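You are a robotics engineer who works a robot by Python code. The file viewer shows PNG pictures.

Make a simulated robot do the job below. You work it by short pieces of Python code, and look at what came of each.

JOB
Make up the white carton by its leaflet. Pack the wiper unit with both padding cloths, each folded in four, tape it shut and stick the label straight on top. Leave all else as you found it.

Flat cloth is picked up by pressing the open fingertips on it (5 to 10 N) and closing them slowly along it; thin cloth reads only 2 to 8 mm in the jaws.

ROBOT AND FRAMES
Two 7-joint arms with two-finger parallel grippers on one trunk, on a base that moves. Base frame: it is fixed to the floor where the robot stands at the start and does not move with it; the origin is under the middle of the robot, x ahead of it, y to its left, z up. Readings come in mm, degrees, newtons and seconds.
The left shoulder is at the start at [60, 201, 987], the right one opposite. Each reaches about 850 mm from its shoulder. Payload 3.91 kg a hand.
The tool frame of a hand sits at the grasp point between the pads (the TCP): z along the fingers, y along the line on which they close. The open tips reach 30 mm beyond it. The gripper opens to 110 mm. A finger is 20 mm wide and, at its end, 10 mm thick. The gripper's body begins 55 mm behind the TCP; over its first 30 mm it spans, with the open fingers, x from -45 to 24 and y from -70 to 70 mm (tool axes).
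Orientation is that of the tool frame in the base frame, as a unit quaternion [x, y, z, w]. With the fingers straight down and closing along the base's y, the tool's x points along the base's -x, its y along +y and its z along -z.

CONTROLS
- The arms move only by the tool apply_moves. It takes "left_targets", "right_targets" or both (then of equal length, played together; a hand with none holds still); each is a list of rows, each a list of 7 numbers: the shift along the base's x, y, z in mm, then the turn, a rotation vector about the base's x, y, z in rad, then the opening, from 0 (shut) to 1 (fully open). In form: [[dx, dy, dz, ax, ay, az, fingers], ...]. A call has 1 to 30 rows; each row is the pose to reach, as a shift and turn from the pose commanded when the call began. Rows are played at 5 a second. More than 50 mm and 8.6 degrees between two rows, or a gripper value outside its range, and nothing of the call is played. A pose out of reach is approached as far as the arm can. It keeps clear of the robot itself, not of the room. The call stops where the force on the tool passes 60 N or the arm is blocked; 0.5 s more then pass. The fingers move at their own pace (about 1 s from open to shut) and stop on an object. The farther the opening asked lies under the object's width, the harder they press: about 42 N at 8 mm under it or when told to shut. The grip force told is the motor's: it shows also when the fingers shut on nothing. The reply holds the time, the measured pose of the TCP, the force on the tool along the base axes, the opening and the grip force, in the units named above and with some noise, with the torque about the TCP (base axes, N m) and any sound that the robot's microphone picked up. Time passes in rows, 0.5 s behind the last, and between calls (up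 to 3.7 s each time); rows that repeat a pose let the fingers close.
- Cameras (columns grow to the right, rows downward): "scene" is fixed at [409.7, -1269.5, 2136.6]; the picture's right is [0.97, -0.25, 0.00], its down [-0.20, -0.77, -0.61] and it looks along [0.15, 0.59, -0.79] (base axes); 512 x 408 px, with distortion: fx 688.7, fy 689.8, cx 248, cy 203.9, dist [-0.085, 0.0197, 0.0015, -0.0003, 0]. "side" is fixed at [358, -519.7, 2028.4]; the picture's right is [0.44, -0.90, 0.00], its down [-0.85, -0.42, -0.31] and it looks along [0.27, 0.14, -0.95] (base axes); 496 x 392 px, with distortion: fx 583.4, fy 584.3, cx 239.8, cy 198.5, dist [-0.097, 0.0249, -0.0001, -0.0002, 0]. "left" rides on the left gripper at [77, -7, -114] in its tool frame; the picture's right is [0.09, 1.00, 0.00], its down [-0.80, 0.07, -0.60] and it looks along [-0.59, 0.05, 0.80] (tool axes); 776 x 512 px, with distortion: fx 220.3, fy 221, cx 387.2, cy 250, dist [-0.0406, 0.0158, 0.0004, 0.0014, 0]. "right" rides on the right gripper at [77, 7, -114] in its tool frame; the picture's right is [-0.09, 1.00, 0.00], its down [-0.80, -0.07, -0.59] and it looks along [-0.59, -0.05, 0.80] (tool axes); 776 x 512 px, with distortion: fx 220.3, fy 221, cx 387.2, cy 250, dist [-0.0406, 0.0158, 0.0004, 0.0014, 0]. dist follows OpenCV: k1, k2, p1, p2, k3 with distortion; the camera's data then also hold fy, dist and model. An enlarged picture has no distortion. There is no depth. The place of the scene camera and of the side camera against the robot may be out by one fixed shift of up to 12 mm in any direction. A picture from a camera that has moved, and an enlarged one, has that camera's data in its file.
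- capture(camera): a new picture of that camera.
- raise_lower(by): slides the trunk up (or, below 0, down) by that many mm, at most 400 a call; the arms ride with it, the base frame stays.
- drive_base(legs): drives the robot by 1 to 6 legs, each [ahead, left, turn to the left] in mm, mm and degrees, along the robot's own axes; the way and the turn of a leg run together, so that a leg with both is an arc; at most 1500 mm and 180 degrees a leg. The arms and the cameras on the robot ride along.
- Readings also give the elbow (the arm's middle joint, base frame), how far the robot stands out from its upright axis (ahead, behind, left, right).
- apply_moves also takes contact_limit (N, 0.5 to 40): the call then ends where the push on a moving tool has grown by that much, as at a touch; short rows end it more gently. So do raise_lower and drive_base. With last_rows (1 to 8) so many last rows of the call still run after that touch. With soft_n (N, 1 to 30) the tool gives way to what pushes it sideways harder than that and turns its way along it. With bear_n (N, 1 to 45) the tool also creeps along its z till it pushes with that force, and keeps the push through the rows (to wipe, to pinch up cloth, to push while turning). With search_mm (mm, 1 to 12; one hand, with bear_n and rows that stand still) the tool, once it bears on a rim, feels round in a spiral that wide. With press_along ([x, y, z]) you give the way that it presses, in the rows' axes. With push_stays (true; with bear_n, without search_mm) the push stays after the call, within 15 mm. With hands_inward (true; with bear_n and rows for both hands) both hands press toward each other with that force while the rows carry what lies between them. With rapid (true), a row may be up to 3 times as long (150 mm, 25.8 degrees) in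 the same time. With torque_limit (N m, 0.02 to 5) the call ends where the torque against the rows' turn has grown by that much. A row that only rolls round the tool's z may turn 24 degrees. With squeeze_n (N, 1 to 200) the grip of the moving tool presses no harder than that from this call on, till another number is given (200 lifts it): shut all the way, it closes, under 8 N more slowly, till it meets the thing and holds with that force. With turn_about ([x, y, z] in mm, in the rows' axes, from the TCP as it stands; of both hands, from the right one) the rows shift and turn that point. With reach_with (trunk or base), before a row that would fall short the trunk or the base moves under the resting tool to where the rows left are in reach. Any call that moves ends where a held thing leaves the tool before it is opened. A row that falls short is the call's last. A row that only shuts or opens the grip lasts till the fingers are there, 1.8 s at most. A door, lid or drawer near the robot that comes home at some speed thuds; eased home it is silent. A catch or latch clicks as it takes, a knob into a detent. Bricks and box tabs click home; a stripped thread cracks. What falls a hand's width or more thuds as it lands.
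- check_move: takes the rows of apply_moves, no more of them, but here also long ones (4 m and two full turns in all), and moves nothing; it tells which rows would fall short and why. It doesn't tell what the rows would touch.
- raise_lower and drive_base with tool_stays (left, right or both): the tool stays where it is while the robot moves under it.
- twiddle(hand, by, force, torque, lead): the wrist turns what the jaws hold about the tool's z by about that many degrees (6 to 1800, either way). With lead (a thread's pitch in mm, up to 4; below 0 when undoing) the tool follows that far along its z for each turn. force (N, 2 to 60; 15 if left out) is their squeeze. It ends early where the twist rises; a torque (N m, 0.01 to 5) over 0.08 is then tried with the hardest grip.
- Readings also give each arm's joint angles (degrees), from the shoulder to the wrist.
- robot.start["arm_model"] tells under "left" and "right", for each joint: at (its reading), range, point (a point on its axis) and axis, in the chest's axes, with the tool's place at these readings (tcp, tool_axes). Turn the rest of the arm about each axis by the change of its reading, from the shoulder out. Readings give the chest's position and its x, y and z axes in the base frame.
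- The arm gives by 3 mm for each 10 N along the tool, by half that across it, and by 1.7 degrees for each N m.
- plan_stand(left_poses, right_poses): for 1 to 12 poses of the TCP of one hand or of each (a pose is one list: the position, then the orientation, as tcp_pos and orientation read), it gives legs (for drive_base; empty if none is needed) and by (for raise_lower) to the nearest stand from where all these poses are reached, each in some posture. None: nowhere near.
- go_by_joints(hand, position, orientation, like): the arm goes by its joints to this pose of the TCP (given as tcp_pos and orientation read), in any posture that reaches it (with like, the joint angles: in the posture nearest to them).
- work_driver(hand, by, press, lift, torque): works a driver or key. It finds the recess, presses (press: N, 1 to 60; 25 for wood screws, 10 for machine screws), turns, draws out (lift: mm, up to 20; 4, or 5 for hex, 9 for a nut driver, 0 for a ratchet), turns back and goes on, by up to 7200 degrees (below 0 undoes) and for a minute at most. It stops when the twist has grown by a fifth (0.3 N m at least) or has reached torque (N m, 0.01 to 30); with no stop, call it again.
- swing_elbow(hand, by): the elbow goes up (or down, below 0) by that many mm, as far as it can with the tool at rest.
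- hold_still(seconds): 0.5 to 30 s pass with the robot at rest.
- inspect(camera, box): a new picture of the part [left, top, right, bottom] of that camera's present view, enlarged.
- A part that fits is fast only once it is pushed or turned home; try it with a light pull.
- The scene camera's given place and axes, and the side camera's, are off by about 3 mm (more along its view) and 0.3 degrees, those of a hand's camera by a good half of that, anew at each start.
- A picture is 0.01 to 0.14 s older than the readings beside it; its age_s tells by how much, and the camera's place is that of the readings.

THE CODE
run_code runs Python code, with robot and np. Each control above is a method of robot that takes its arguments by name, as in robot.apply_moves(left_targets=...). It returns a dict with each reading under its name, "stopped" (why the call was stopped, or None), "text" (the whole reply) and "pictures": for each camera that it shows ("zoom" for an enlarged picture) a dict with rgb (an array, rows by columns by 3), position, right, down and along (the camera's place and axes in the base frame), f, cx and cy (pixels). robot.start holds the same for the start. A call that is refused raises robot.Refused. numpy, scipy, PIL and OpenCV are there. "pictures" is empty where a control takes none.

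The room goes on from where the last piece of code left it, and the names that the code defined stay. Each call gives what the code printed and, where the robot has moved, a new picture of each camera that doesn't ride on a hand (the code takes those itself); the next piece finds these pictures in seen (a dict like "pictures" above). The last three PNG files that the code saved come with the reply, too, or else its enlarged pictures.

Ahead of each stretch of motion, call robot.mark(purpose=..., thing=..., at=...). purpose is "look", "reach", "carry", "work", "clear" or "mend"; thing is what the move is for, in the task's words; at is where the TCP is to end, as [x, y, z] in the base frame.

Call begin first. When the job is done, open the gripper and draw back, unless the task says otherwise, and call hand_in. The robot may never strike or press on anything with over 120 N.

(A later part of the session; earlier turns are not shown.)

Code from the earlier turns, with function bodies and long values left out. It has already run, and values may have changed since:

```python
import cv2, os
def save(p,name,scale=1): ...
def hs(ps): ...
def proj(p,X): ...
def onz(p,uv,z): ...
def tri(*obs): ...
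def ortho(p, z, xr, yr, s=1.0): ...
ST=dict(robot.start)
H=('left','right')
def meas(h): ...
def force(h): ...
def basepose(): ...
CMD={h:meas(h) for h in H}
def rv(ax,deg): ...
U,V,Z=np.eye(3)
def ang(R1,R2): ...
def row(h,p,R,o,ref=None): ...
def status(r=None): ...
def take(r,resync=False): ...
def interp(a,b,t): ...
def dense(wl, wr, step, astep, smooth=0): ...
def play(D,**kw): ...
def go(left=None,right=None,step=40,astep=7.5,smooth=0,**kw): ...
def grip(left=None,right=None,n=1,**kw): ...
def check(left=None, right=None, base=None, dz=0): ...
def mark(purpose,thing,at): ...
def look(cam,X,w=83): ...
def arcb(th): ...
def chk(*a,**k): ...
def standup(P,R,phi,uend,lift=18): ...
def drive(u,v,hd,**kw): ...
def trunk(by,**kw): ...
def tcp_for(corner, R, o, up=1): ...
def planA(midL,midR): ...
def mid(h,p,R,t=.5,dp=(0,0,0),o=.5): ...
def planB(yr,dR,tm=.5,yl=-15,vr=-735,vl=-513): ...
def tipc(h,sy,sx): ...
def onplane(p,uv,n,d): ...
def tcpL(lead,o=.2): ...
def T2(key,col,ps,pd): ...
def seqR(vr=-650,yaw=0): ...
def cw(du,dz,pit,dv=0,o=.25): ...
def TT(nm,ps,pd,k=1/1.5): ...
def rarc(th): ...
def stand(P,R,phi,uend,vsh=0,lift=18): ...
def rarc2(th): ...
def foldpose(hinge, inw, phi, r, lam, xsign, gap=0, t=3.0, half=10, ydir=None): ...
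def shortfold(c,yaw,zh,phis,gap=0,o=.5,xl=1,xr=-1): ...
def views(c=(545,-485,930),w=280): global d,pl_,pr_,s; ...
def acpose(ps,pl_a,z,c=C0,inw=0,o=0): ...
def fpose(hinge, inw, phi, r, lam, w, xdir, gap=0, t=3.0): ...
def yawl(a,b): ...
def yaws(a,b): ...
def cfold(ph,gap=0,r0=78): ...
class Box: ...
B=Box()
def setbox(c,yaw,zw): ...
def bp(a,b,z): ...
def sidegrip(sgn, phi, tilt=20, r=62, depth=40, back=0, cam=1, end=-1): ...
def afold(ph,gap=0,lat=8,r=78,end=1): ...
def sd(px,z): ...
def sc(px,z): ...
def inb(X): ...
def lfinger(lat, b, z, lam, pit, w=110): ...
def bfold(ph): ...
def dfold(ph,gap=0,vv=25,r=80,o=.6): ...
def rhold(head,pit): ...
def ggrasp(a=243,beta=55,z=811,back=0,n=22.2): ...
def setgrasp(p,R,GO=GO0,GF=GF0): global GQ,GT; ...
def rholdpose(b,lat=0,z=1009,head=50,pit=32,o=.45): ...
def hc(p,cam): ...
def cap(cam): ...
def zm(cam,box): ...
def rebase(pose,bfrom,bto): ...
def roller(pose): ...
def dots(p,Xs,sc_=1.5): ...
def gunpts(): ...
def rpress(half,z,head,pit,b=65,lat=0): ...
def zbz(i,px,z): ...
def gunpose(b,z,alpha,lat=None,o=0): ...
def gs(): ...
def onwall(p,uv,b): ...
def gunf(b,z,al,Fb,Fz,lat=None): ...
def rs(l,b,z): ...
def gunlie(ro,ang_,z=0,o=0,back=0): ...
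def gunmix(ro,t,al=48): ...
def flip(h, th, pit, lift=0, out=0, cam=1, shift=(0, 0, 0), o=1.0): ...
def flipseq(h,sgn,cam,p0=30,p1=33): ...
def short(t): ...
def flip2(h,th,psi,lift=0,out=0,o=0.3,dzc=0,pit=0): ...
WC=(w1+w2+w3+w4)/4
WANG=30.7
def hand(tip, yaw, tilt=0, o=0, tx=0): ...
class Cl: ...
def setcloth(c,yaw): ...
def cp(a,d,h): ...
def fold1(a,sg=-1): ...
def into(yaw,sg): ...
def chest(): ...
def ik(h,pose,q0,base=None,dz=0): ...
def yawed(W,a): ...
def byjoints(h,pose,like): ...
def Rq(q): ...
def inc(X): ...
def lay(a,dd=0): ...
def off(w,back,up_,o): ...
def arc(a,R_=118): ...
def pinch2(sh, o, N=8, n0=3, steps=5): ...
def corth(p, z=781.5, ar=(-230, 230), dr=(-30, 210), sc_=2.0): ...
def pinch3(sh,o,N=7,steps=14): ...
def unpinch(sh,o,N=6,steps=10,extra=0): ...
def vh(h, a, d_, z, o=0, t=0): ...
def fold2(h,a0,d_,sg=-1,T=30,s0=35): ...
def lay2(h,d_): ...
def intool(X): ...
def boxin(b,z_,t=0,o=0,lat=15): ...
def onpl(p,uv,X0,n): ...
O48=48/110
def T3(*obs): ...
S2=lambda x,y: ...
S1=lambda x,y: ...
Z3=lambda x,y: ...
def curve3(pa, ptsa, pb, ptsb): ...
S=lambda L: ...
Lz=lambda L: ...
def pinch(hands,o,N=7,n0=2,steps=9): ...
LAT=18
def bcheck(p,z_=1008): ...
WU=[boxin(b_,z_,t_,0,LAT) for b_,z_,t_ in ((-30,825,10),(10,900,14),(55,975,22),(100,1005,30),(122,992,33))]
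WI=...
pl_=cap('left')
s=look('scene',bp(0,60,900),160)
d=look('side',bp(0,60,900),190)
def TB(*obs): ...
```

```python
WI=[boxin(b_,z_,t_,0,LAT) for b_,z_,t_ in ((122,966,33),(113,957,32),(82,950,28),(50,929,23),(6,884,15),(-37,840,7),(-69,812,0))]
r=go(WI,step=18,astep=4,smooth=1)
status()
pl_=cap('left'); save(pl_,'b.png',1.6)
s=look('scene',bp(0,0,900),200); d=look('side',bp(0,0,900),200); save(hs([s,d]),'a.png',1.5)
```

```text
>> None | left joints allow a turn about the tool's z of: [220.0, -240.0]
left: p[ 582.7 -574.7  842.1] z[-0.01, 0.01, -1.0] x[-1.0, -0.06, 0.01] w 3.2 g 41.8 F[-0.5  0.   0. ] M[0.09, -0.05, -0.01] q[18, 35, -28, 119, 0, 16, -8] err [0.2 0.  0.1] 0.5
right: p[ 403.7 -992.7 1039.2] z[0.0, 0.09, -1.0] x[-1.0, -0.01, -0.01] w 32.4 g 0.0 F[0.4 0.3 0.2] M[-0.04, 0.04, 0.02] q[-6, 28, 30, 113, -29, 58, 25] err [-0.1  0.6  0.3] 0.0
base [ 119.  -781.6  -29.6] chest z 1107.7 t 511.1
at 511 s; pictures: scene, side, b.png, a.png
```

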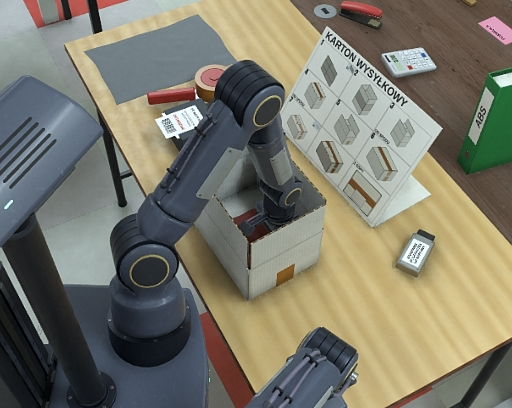

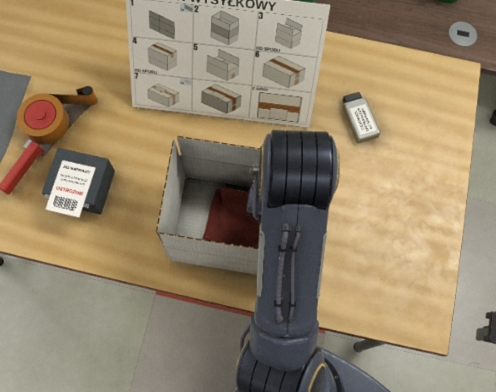

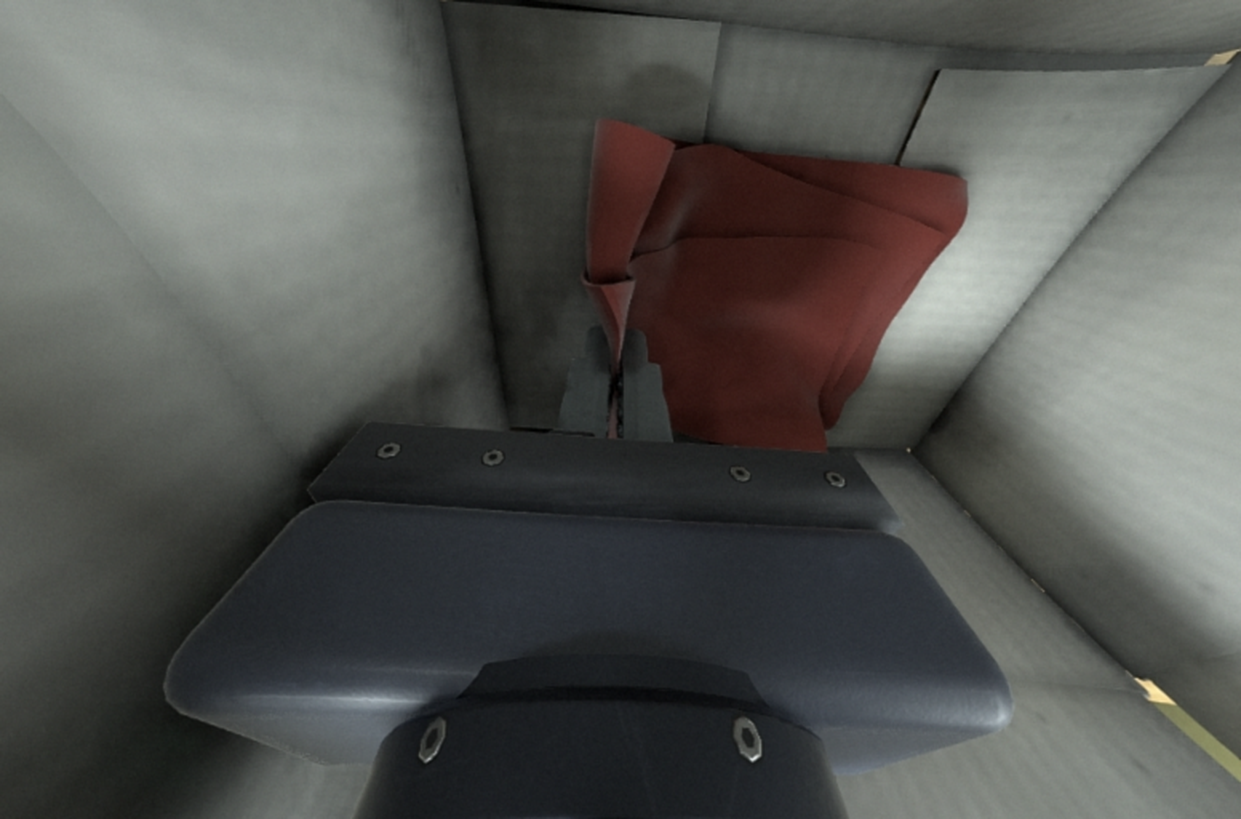

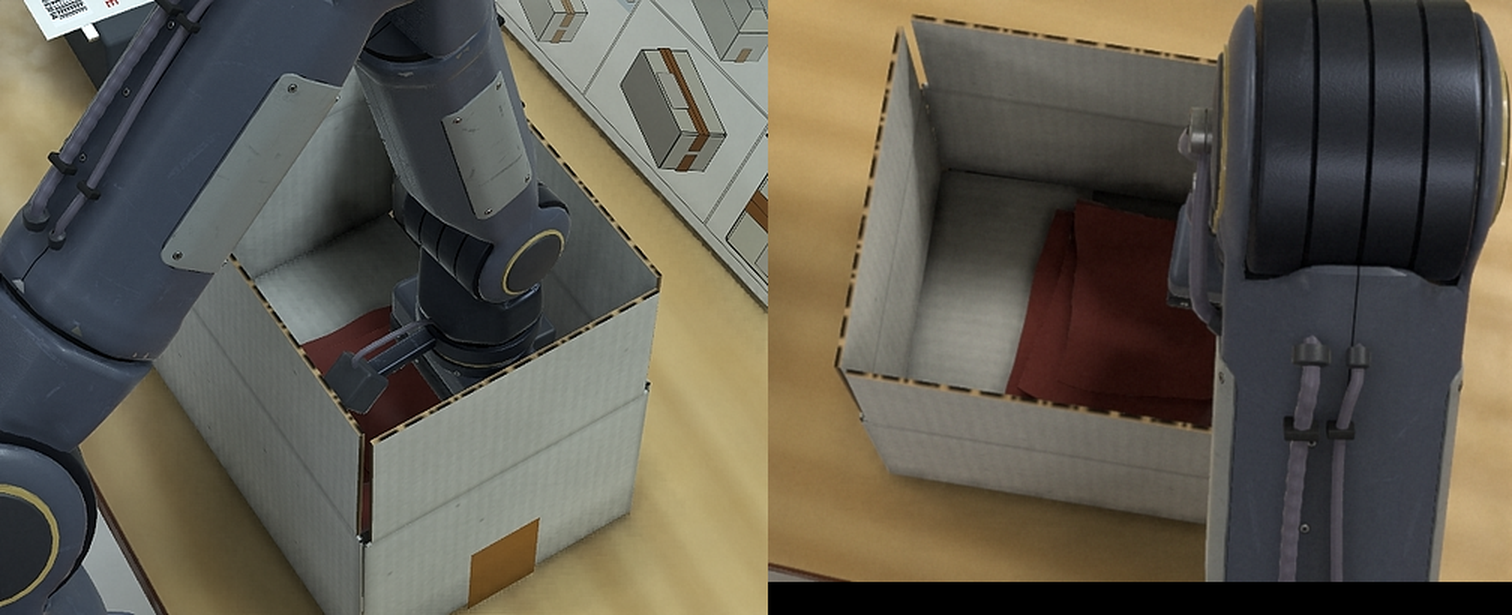

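```python
WR=[boxin(b_,z_,t_,o_/110,LAT) for b_,z_,t_,o_ in ((-77,811,-8,20),(-89,823,-16,22),(-100,843,-22,22),(-101,870,-22,22),(-70,935,-10,30),(-40,1030,0,45))]
print(chk(WR))
mark('clear','red padding cloth',WR[-1][0])
r=go(WR[:1]+WR[:1],astep=4.1)
r=go(WR[1:4],step=10,astep=4)
r=go(WR[4:],step=30,smooth=1)
status()
pl_=cap('left'); z3=zm('left',[230,20,560,240]); save(z3,'b.png',1.4)
s=look('scene',bp(0,0,900),200); d=look('side',bp(0,0,900),200); save(hs([s,d]),'a.png',1.5)
```

```text
every row is in reach
>> None | left joints allow a turn about the tool's z of: [220.0, -250.0]
>> None | left joints allow a turn about the tool's z of: [210.0, -250.0]
>> None | left joints allow a turn about the tool's z of: [170.0, -160.0]
left: p[ 580.8 -545.5 1060.8] z[-0.0, -0.0, -1.0] x[-1.0, -0.06, 0.0] w 45.3 g 0.1 F[-0.3 -0.2  0.1] M[0.05, -0.03, -0.01] q[30, -2, -6, 112, -19, 59, 5] err [0.1 0.3 0.8] 0.3
right: p[ 403.7 -992.9 1039.1] z[0.0, 0.09, -1.0] x[-1.0, -0.01, -0.01] w 32.4 g 0.1 F[0.4 0.2 0.2] M[-0.02, 0.04, 0.01] q[-6, 28, 30, 113, -29, 58, 25] err [-0.   0.4  0.2] 0.0
base [ 119.  -781.6  -29.6] chest z 1107.7 t 515.8
at 516 s; pictures: scene, side, b.png, a.png
```

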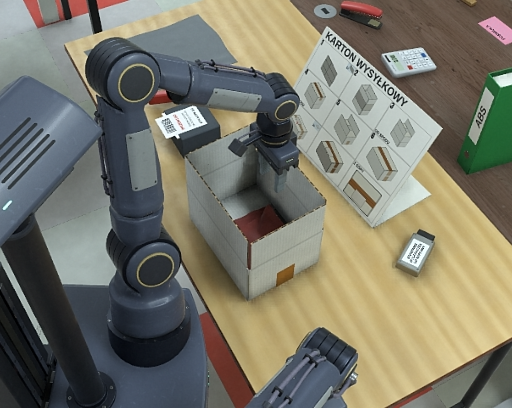

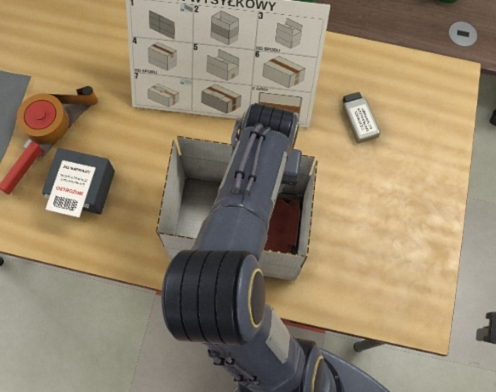

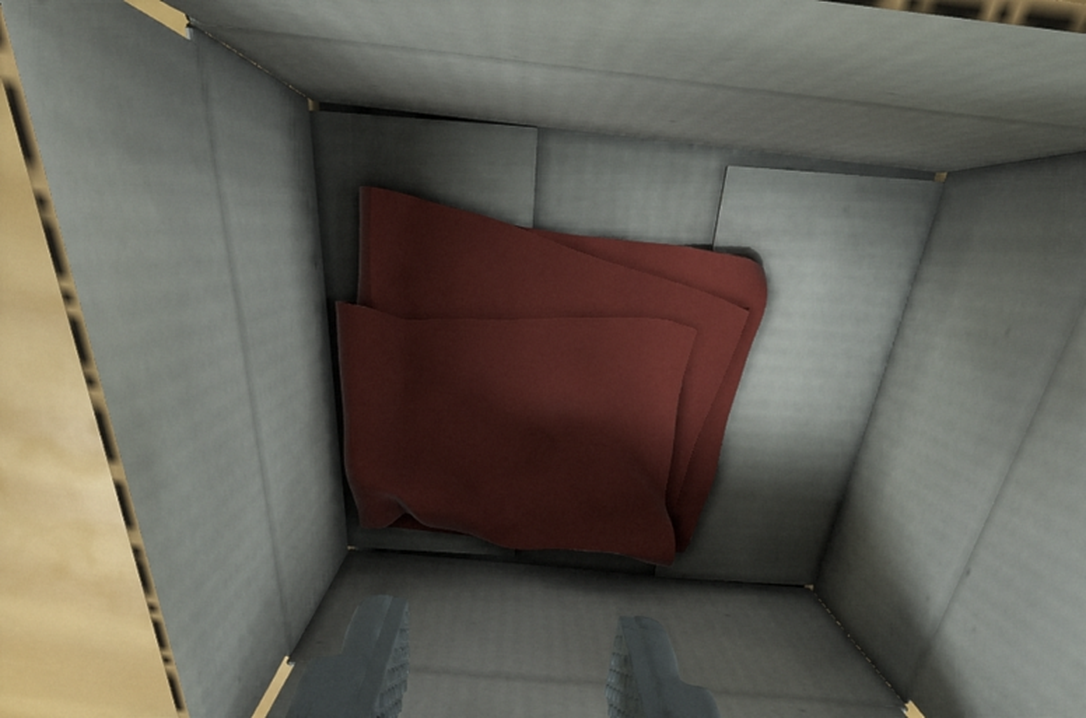

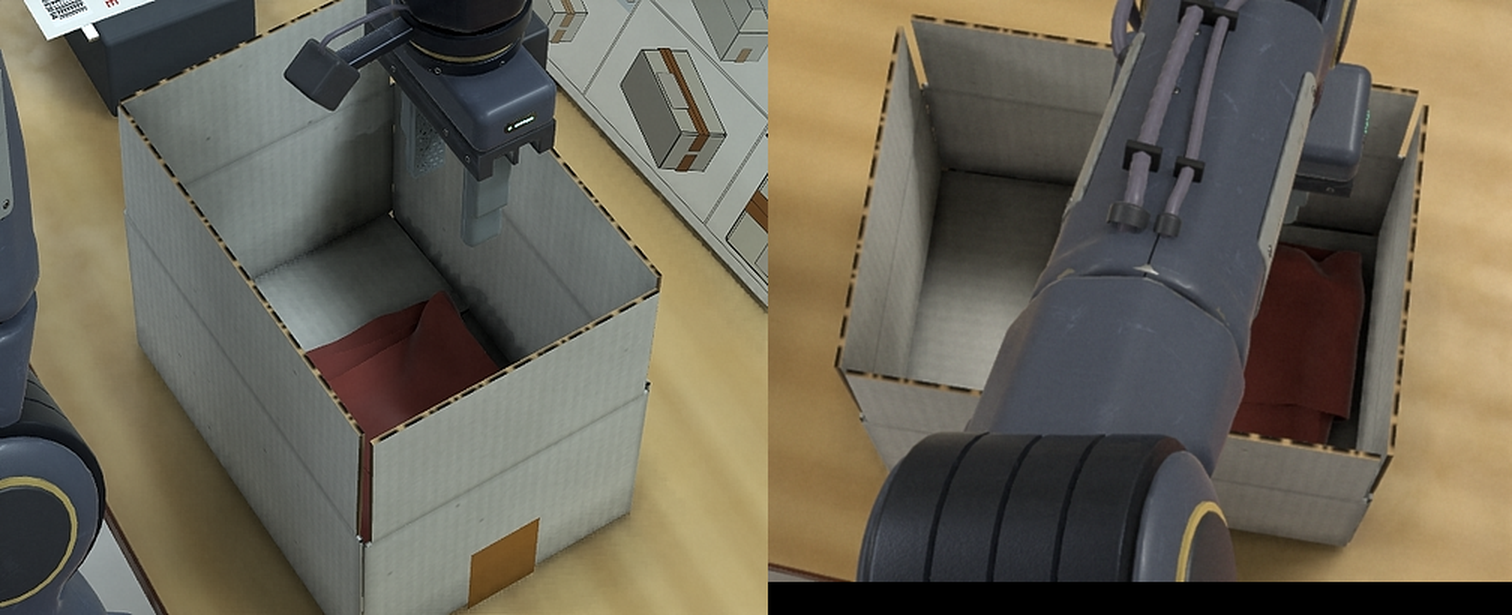

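```python
for q in ((362,188),(765,262),(672,563),(362,527),(338,302),(697,327)): print(inb(onz(z3,(q[0]/1.4,q[1]/1.4),794)).round(0))
s=look('scene',(871,-728,800),85); save(ortho(s,803.5,(790,950),(-810,-650),4),'a.png'); 
d=look('side',(871,-728,800),85); save(ortho(d,803.5,(790,950),(-810,-650),4),'b.png')
print(WC,WANG)
OU=80/110
WG=[hand((620,-600,1045),10,0,.55),hand((780,-720,1010),25,0,OU),hand((WC[0]-10,WC[1]-6,880),WANG,0,OU),hand((WC[0],WC[1],840),WANG,0,OU),hand((WC[0],WC[1],783),WANG,0,OU)]
WP=[hand((WC[0],WC[1],830),WANG),hand((800,-735,1020),10),hand((680,-640,1055),-35),hand(bp(15,-25,1050),B.yaw-90),hand(bp(15,-25,796),B.yaw-90)]
print(chk(WG+WP))
```

```text
[ -68. -114.  794.]
[-58.  65. 794.]
[ 83.  53. 794.]
[  78. -120.  794.]
[ -26. -127.  794.]
[-31.  40. 794.]
[ 871.3 -728.5  804.8] 30.7
every row is in reach
at 516 s; pictures: scene, side, a.png, b.png
```

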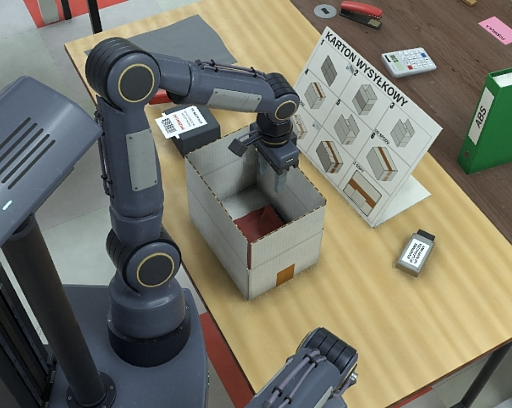

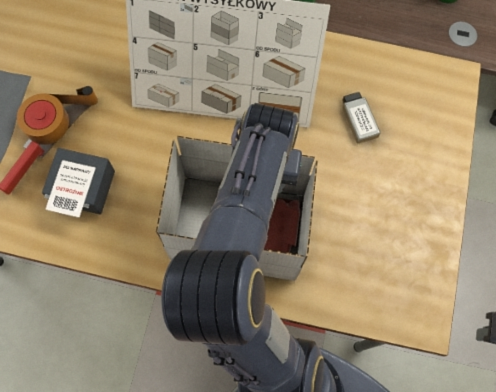

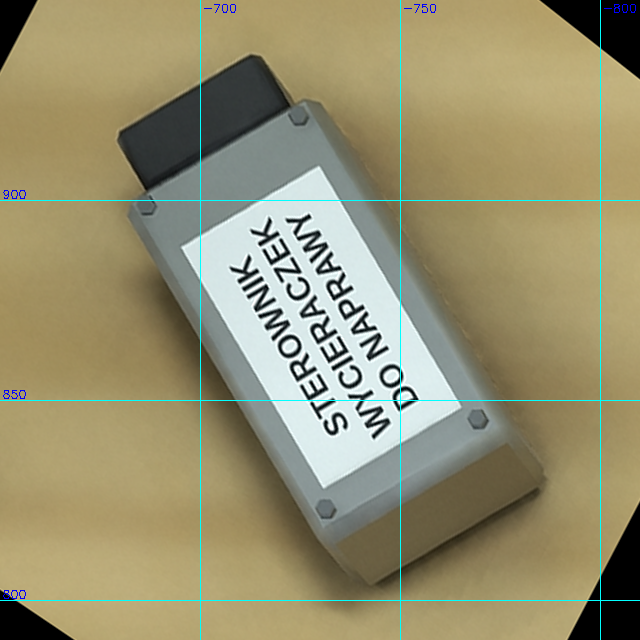

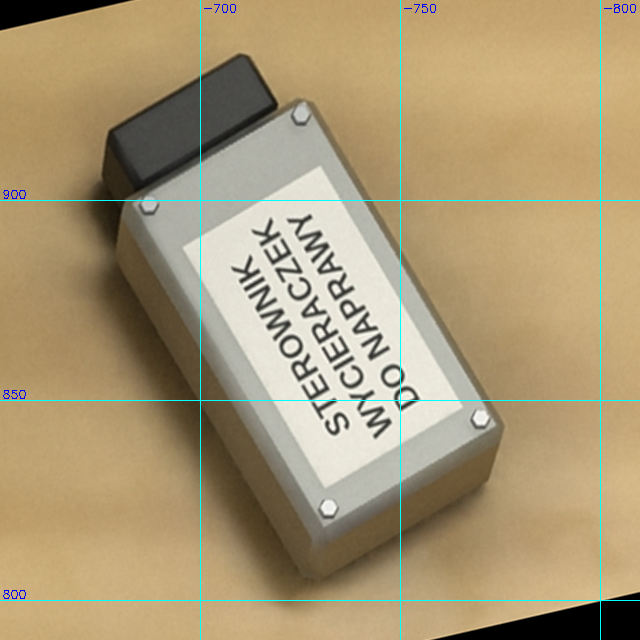

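```python
ax=np.array([np.cos(np.radians(WANG)),np.sin(np.radians(WANG)),0]); G=np.array([WC[0],WC[1],0])+3*ax
WG=[hand((630,-610,1045),10,0,.55),hand((780,-725,1000),25,0,OU),hand((G[0]-8,G[1]-5,880),WANG,0,OU),hand((G[0],G[1],828),WANG,0,OU)]
mark('reach','wiper unit',hand((G[0],G[1],784),WANG)[0])
r=go(WG,step=40,smooth=2)
pl_=cap('left'); im=ortho(pl_,803.5,(790,950),(-810,-650),4); save(im,'a.png'); status()
```

```text
>> None | left joints allow a turn about the tool's z of: [220.0, -140.0]
left: p[ 873.6 -727.   858.1] z[-0.01, 0.0, -1.0] x[-0.86, -0.51, 0.0] w 80.5 g 0.1 F[-0.4  0.2  0. ] M[-0.01, -0.04, -0.01] q[21, 69, -1, 37, -19, 68, 45] err [-0.3 -0.   0.1] 0.4
right: p[ 403.5 -992.6 1039.2] z[0.0, 0.09, -1.0] x[-1.0, -0.01, -0.01] w 32.4 g 0.0 F[0.4 0.  0.4] M[0.01, 0.04, 0.01] q[-7, 27, 31, 113, -29, 58, 25] err [-0.3  0.7  0.3] 0.0
base [ 119.  -781.6  -29.6] chest z 1107.1 t 518.7
at 519 s; pictures: scene, side, a.png
```

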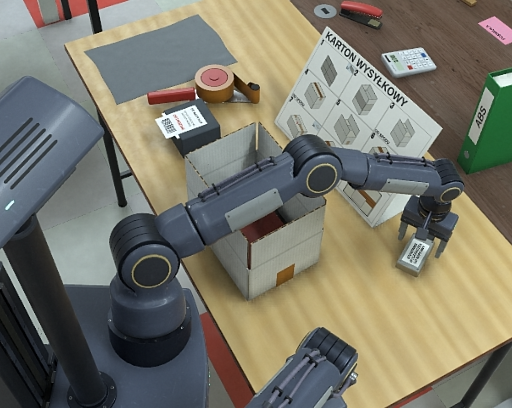

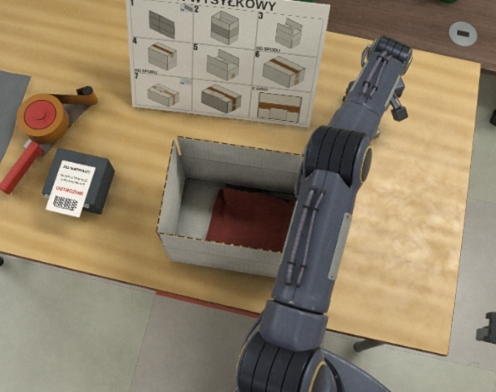

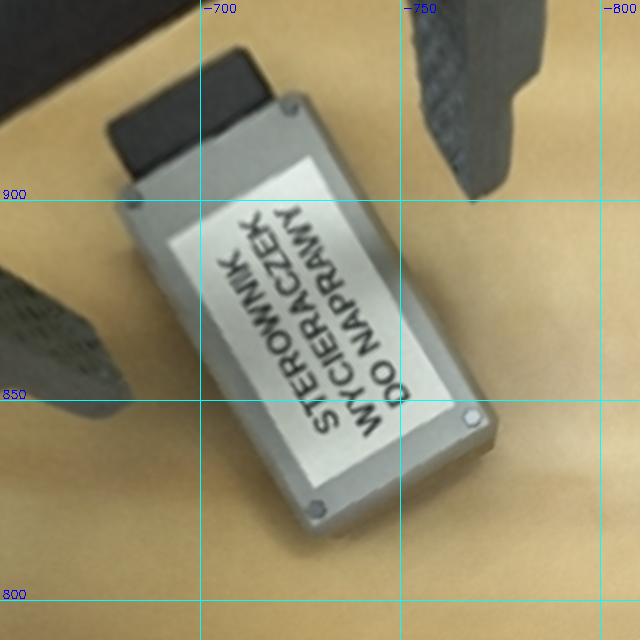

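```python
G=G+np.array([0.5,2.3,0])
r=go([hand((G[0],G[1],784),WANG,0,OU)],step=22)
r=play({'left':[hand((G[0],G[1],784),WANG,0,0)]*2},squeeze_n=25)
status()
if 50<ST['left_width']<62:
    WP=[hand((G[0]-2,G[1]-2,835),WANG),hand((805,-738,1015),10),hand((685,-645,1058),-35),hand(bp(14,-32,1050),B.yaw-88)]
    mark('carry','wiper unit',hand(bp(14,-30,798),B.yaw-90)[0])
    r=go(WP,step=35,smooth=2); status()
    pl_=cap('left'); save(bcheck(pl_),'b.png',1.6)
    s=look('scene',bp(0,0,980),200); d=look('side',bp(0,0,980),200); save(hs([s,d]),'a.png',1.5)
```

```text
>> None | left joints allow a turn about the tool's z of: [220.0, -140.0]
>> None | left joints allow a turn about the tool's z of: [220.0, -140.0]
left: p[ 875.2 -724.1  814.6] z[-0.01, -0.0, -1.0] x[-0.86, -0.51, 0.01] w 55.7 g 24.3 F[-0.1  0.3  0.1] M[-0.01, 0.0, 0.0] q[22, 74, -2, 34, -18, 65, 44] err [0.8 0.6 0.6] 0.4
right: p[ 403.8 -992.7 1039.2] z[0.0, 0.09, -1.0] x[-1.0, -0.01, -0.01] w 32.4 g 0.1 F[ 0.3 -0.1  0.3] M[0.02, 0.03, 0.01] q[-7, 27, 31, 113, -29, 58, 25] err [0.1 0.6 0.3] 0.0
base [ 119.  -781.7  -29.6] chest z 1107.1 t 522.1
>> None | left joints allow a turn about the tool's z of: [80.0, -260.0]
left: p[ 576.1 -536.7 1080.1] z[-0.0, 0.0, -1.0] x[-0.1, 1.0, 0.0] w 55.7 g 24.4 F[-0.2  0.3 -1.8] M[-0.02, -0.03, -0.01] q[40, -4, 3, 110, -18, 63, -85] err [-0.1  1.3  0.1] 0.4
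right: p[ 403.8 -992.7 1039.1] z[0.0, 0.09, -1.0] x[-1.0, -0.01, -0.01] w 32.4 g 0.1 F[0.2 0.1 0.2] M[-0.01, 0.02, 0.01] q[-6, 28, 30, 113, -29, 58, 25] err [0.  0.6 0.2] 0.0
base [ 119.  -781.7  -29.6] chest z 1107.5 t 527.2
at 527 s; pictures: scene, side, b.png, a.png
```

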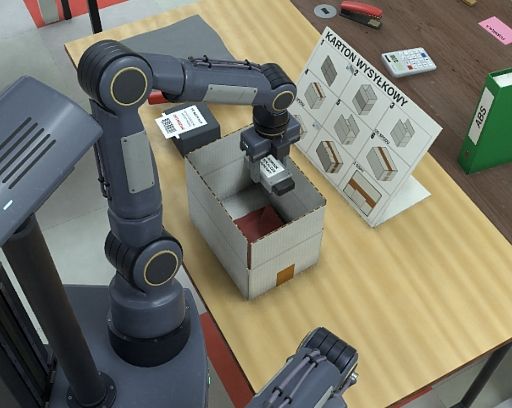

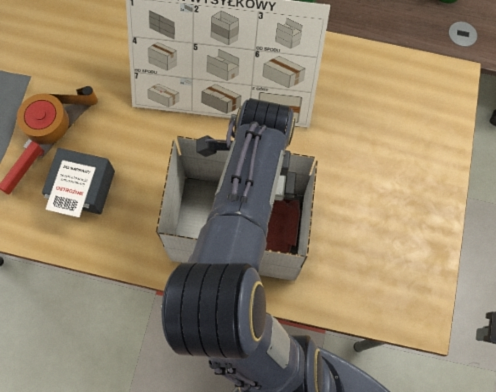

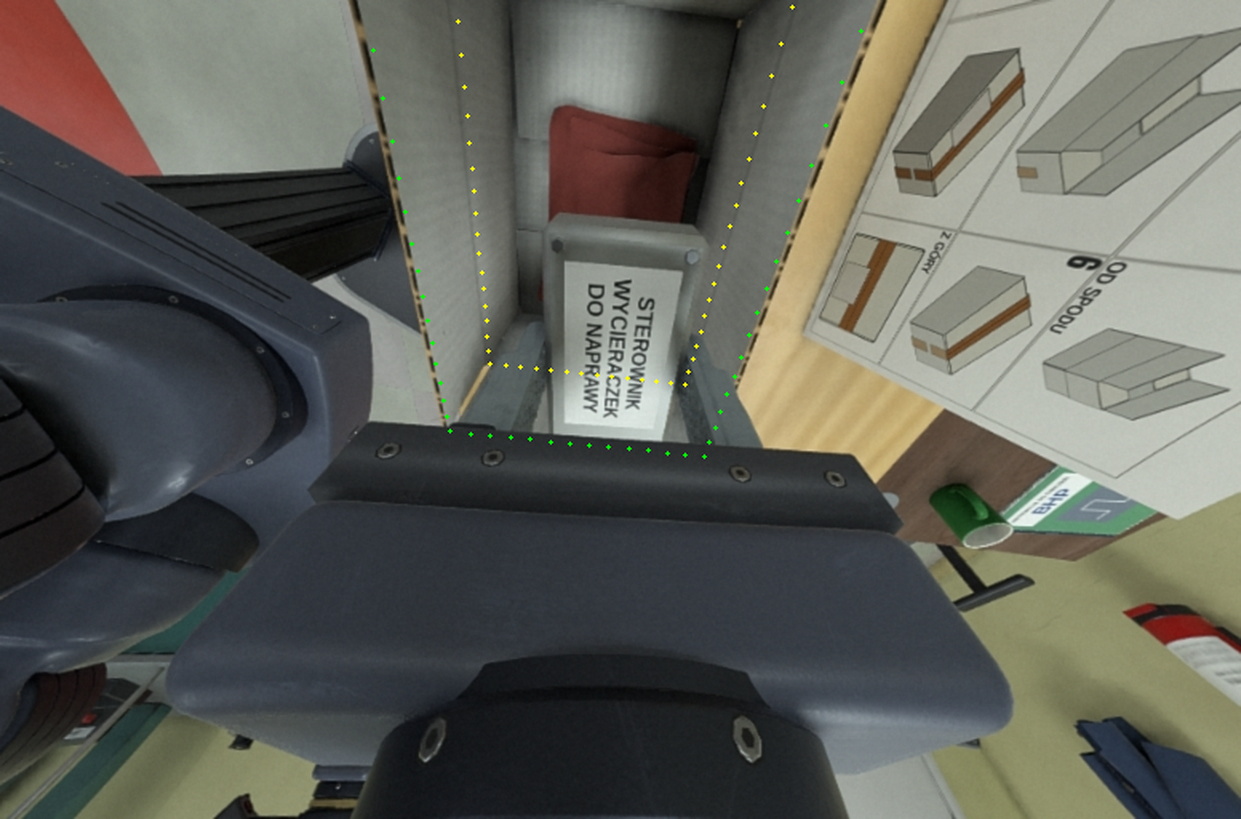

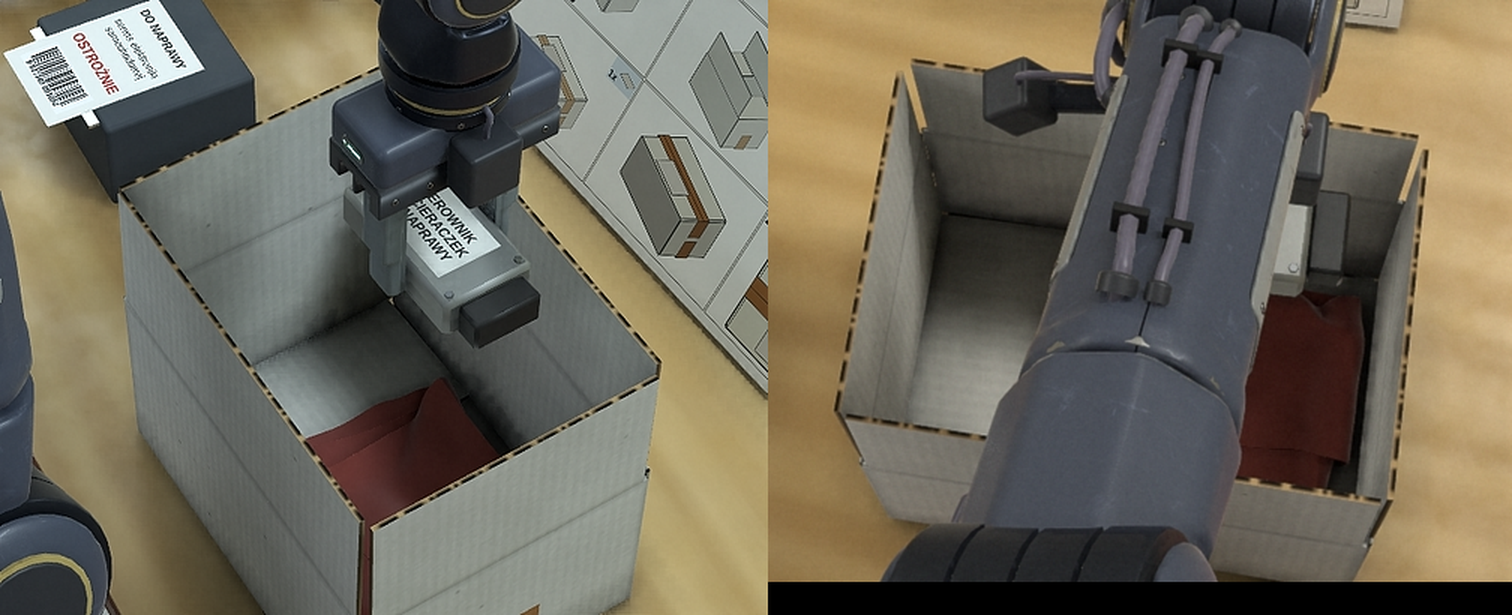

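```python
PB=lambda z_,o=0: hand(bp(17,-27,z_),B.yaw-90,0,o)
r=go([PB(960),PB(822)],step=35,smooth=1)
r=go([PB(792)],step=5,contact_limit=3.5)
status(); zt=meas('left')[0][2]-30; print('tips',zt)
pl_=cap('left'); save(pl_,'b.png',1.4)
```

```text
>> None | left joints allow a turn about the tool's z of: [120.0, -340.0]
>> stopped in row 6 (left hand): the force on the tool changed by as much as was asked; the commanded pose now lies on the row's line, as far along as the tool got | left joints allow a turn about the tool's z of: [130.0, -340.0] / stopped in row 6 (left hand): the force on the tool changed by as much as was asked; the commanded pose now lies on the row's line, as far along as the tool got
left: p[ 579.2 -532.6  824.2] z[-0.01, 0.0, -1.0] x[-0.06, 1.0, 0.0] w 55.7 g 24.7 F[-0.2 -0.3  0.1] M[-0.02, -0.01, -0.01] q[44, 34, -7, 117, -34, 17, -75] err [0. 0. 0.] 0.0
right: p[ 403.8 -992.5 1039.1] z[0.0, 0.09, -1.0] x[-1.0, -0.01, -0.0] w 32.4 g 0.1 F[0.3 0.2 0.2] M[-0.03, 0.02, 0.01] q[-6, 28, 30, 113, -29, 58, 25] err [0.1 0.8 0.2] 0.1
base [ 119.  -781.7  -29.6] chest z 1108.1 t 531.8
tips 794.2
at 532 s; pictures: scene, side, b.png
```

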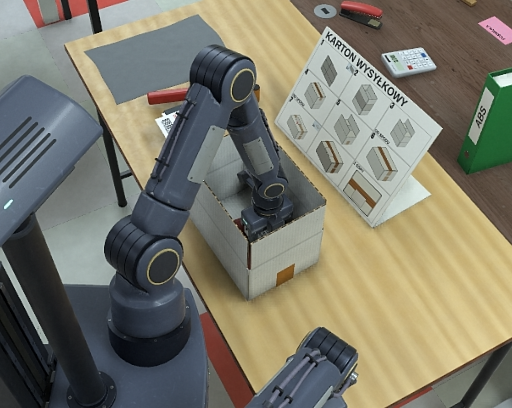

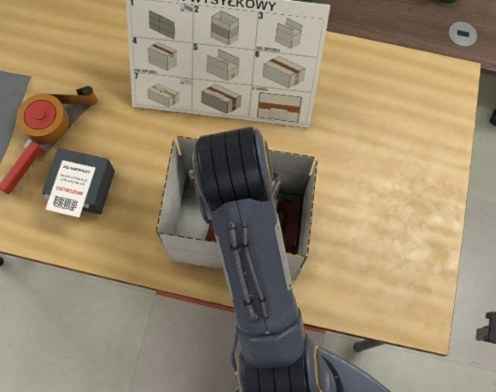

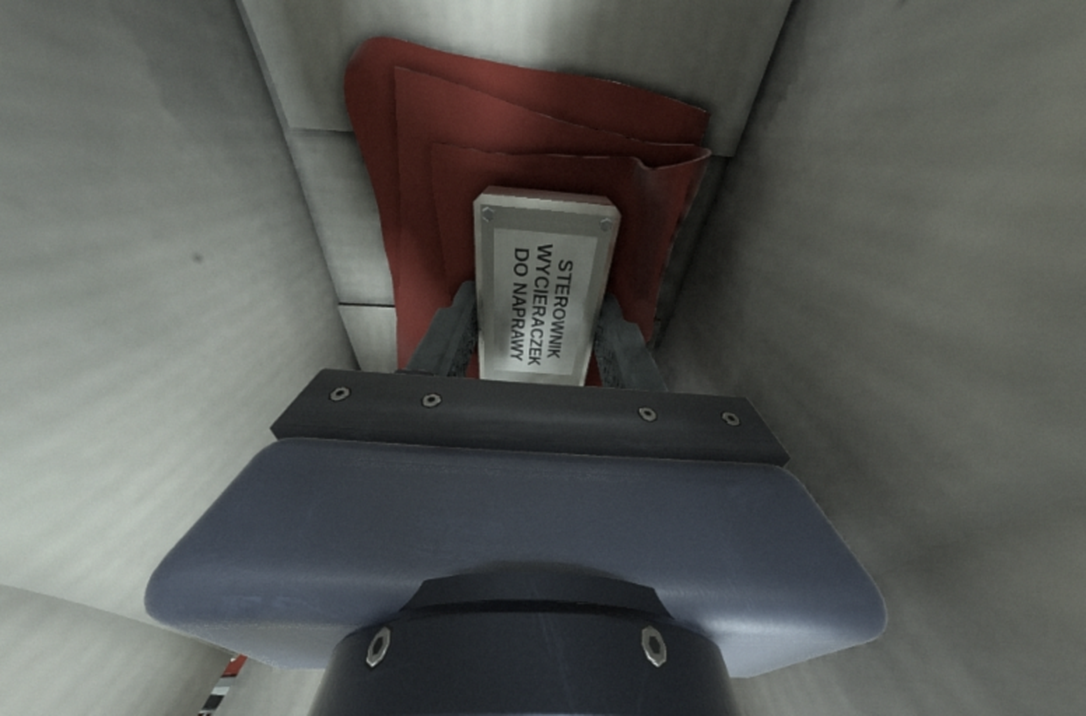

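```python
mark('clear','wiper unit',(520,-760,1100))
p,R=CMD['left']; o3=72/110
r=play({'left':[(p,R,o3)]})
WO=[PB(zt+40,o3),PB(1030,o3)]
r=go(WO,step=40,smooth=1)
z3=zm('left',[250,20,540,280]); save(z3,'b.png',1.2)
WO2=[hand(bp(10,-80,1062),-70,0,O48),hand((515,-745,1065),-30,0,O48)]
print(chk(WO2)); r=go(WO2,step=40,smooth=1); status()
s=look('scene',(625,205,780),240); save(ortho(s,780.5,(380,880),(-80,420),2),'a.png')
s0=cap('scene'); im=s0['rgb'].copy()
def foot(b,z_=100): 
    Q=rv(Z,b[2]); return np.array([np.array([b[0],b[1],z_])+Q@np.array([x,y,0]) for x,y in ((236,210),(236,-210),(-290,-210),(-290,210),(236,210))])
cv2.polylines(im,[proj(s0,foot((141,150,29.6))).astype(np.int32)],False,(0,255,0),1); save(im,'c.png',2)
```

```text
>> None | left joints allow a turn about the tool's z of: [130.0, -340.0]
>> None | left joints allow a turn about the tool's z of: [80.0, -260.0]
every row is in reach
>> None | left joints allow a turn about the tool's z of: [190.0, -150.0]
left: p[ 514.5 -745.7 1095.4] z[-0.0, 0.01, -1.0] x[-0.87, 0.5, 0.01] w 47.6 g 0.0 F[-0.1  0.3  0. ] M[-0.03, 0.01, -0.01] q[23, 0, 31, 119, -22, 67, 18] err [-0.5 -0.7  0.4] 0.5
right: p[ 403.5 -993.  1039.1] z[0.0, 0.09, -1.0] x[-1.0, -0.01, -0.01] w 32.4 g 0.0 F[0.1 0.4 0.4] M[-0.04, -0.01, 0.01] q[-7, 28, 30, 113, -29, 58, 25] err [-0.2  0.3  0.2] 0.0
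base [ 119.  -781.6  -29.6] chest z 1108.2 t 536.4
at 536 s; pictures: scene, side, b.png, a.png, c.png
```

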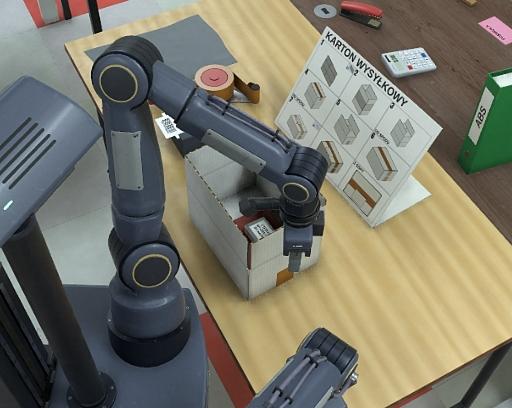

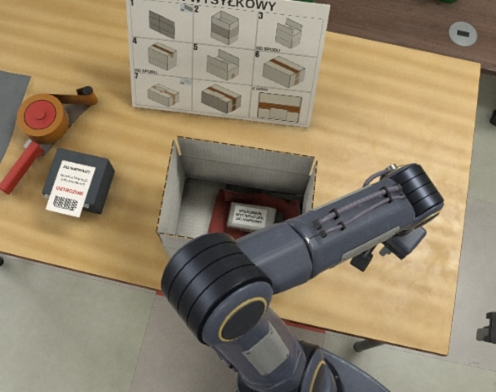

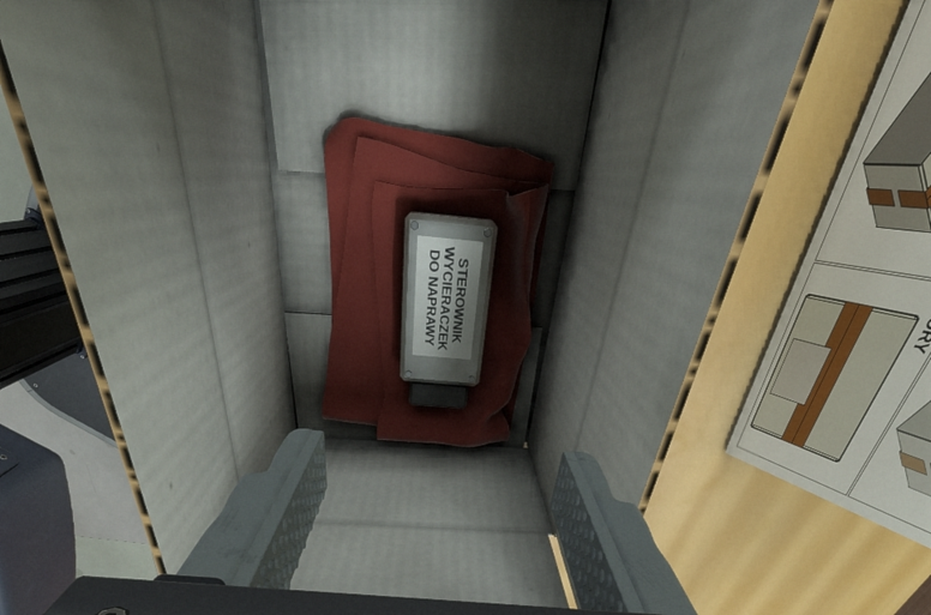

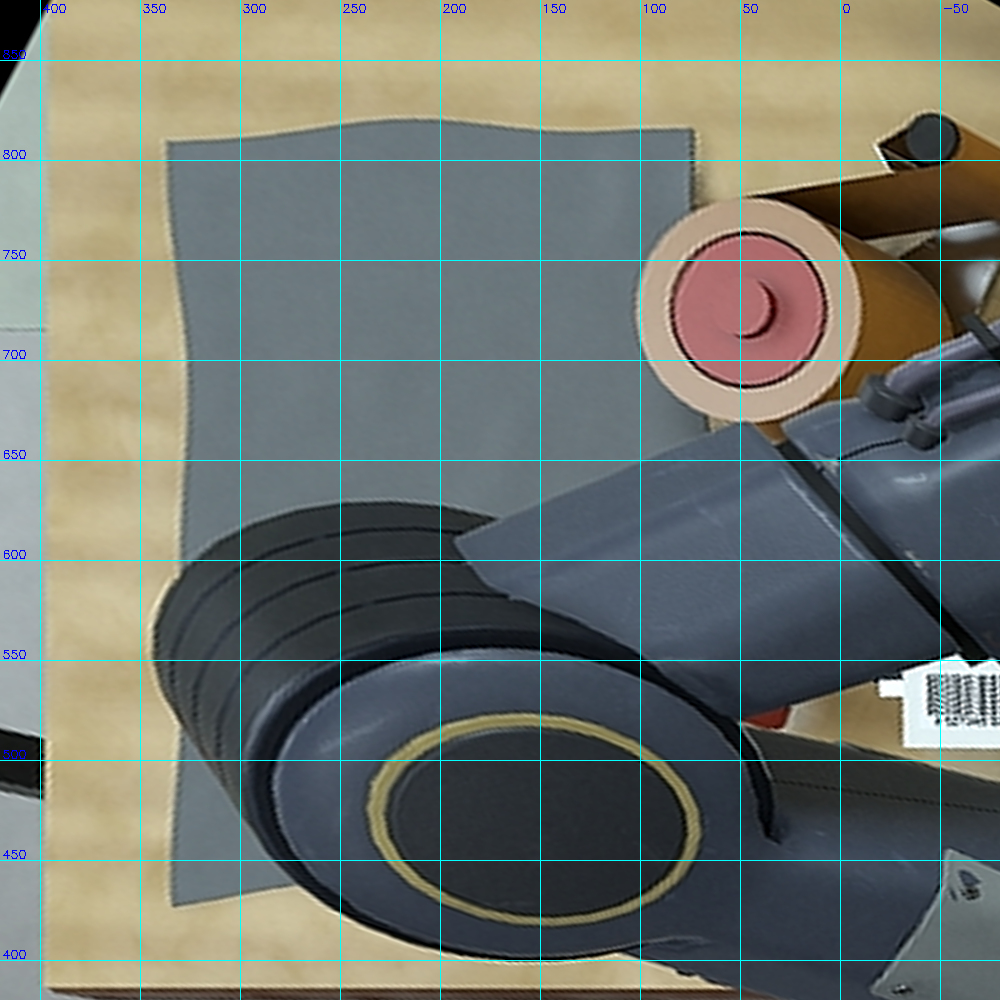

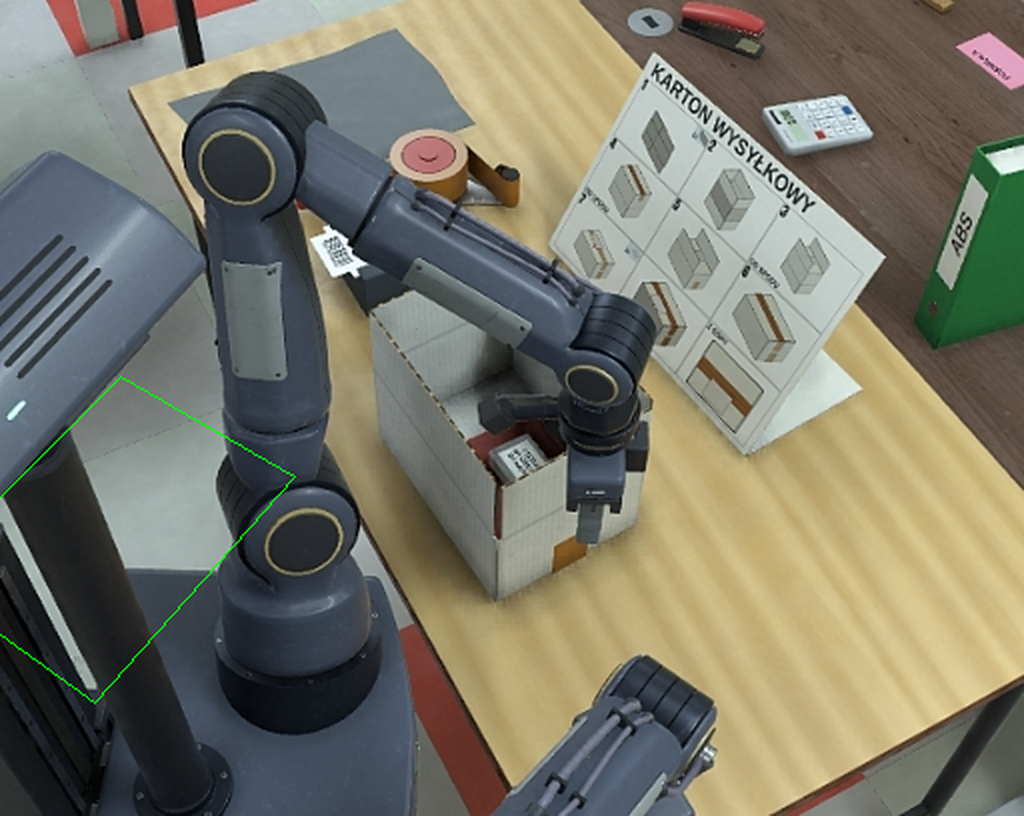

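```python
setcloth((622,72),0)
GB=(130,140,29.6)
FFg=[(116,30,0,165,-165),(116,0,0,165,-165),(104,40,0,162,-167),(82,148,0,146,-178),(86,138,0,144,-180),(112,127,3,144,-180),(137,104,9,144,-180),(168,62,17,144,-180),(196,32,23,144,-180),(216,15,26,144,-180),(228,60,20,140,-180)]
wr=[hand(cp(af,d_,h_),0,-t_) for d_,h_,t_,af,an in FFg]; wl=[hand(cp(an,d_,h_),0,-t_) for d_,h_,t_,af,an in FFg]
print(chk(wl,wr,base=GB)[:900])
```

```text
every row is in reach
at 536 s; pictures: scene, side
```

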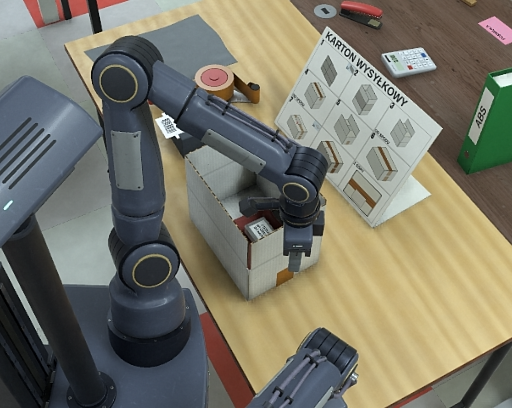

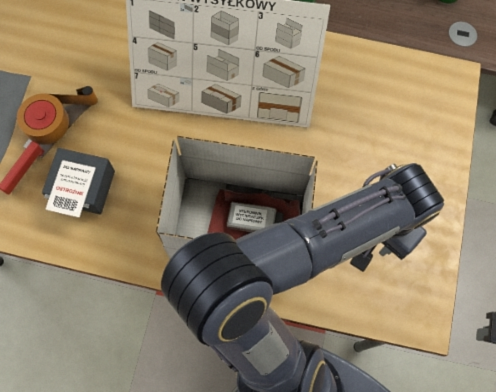

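```python
def legs(pts):
    b=np.array(basepose(),float); L=[]
    for u_,v_,hd in pts:
        th=hd-b[2]; d_=rv(Z,-b[2]-th/2)@np.array([u_-b[0],v_-b[1],0]); d_=d_/np.sinc(np.radians(th)/2/np.pi)
        L.append([float(d_[0]),float(d_[1]),float(th)]); b=np.array([u_,v_,hd])
    return L
mark('reach','grey padding cloth',hand(cp(165,116,0),0)[0])
r=go(None,[hand((425,-1050,1068),-50,0,O48)],step=40)
r=take(robot.drive_base(legs=legs([(95,-320,0),GB])),True)
print(r['stopped']); 
for h in H: CMD[h]=meas(h)
status()
s=look('scene',(625,205,780),240); save(ortho(s,780.5,(380,880),(-80,420),2),'a.png')
pl_,pr_=cap('left'),cap('right'); save(hs([pl_,pr_]),'c.png')
```

```text
>> None | right joints allow a turn about the tool's z of: [120.0, -270.0]
None
left: p[ 296.4  488.5 1094.6] z[-0.01, 0.0, -1.0] x[-0.87, -0.49, 0.0] w 47.6 g 0.0 F[-0.2 -0.1 -0.1] M[0.03, -0.02, -0.01] q[23, 0, 31, 119, -22, 66, 17] err [0. 0. 0.] 0.0
right: p[ 511.7  255.3 1098.3] z[-0.0, 0.0, -1.0] x[-0.99, -0.16, 0.0] w 48.5 g 0.0 F[-0.2  0.4  0.4] M[-0.04, -0.02, 0.0] q[-13, 23, 19, 102, -26, 70, 64] err [0. 0. 0.] 0.0
base [121.7 122.6  29.8] chest z 1108.1 t 544.0
at 544 s; pictures: scene, side, a.png, c.png
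```

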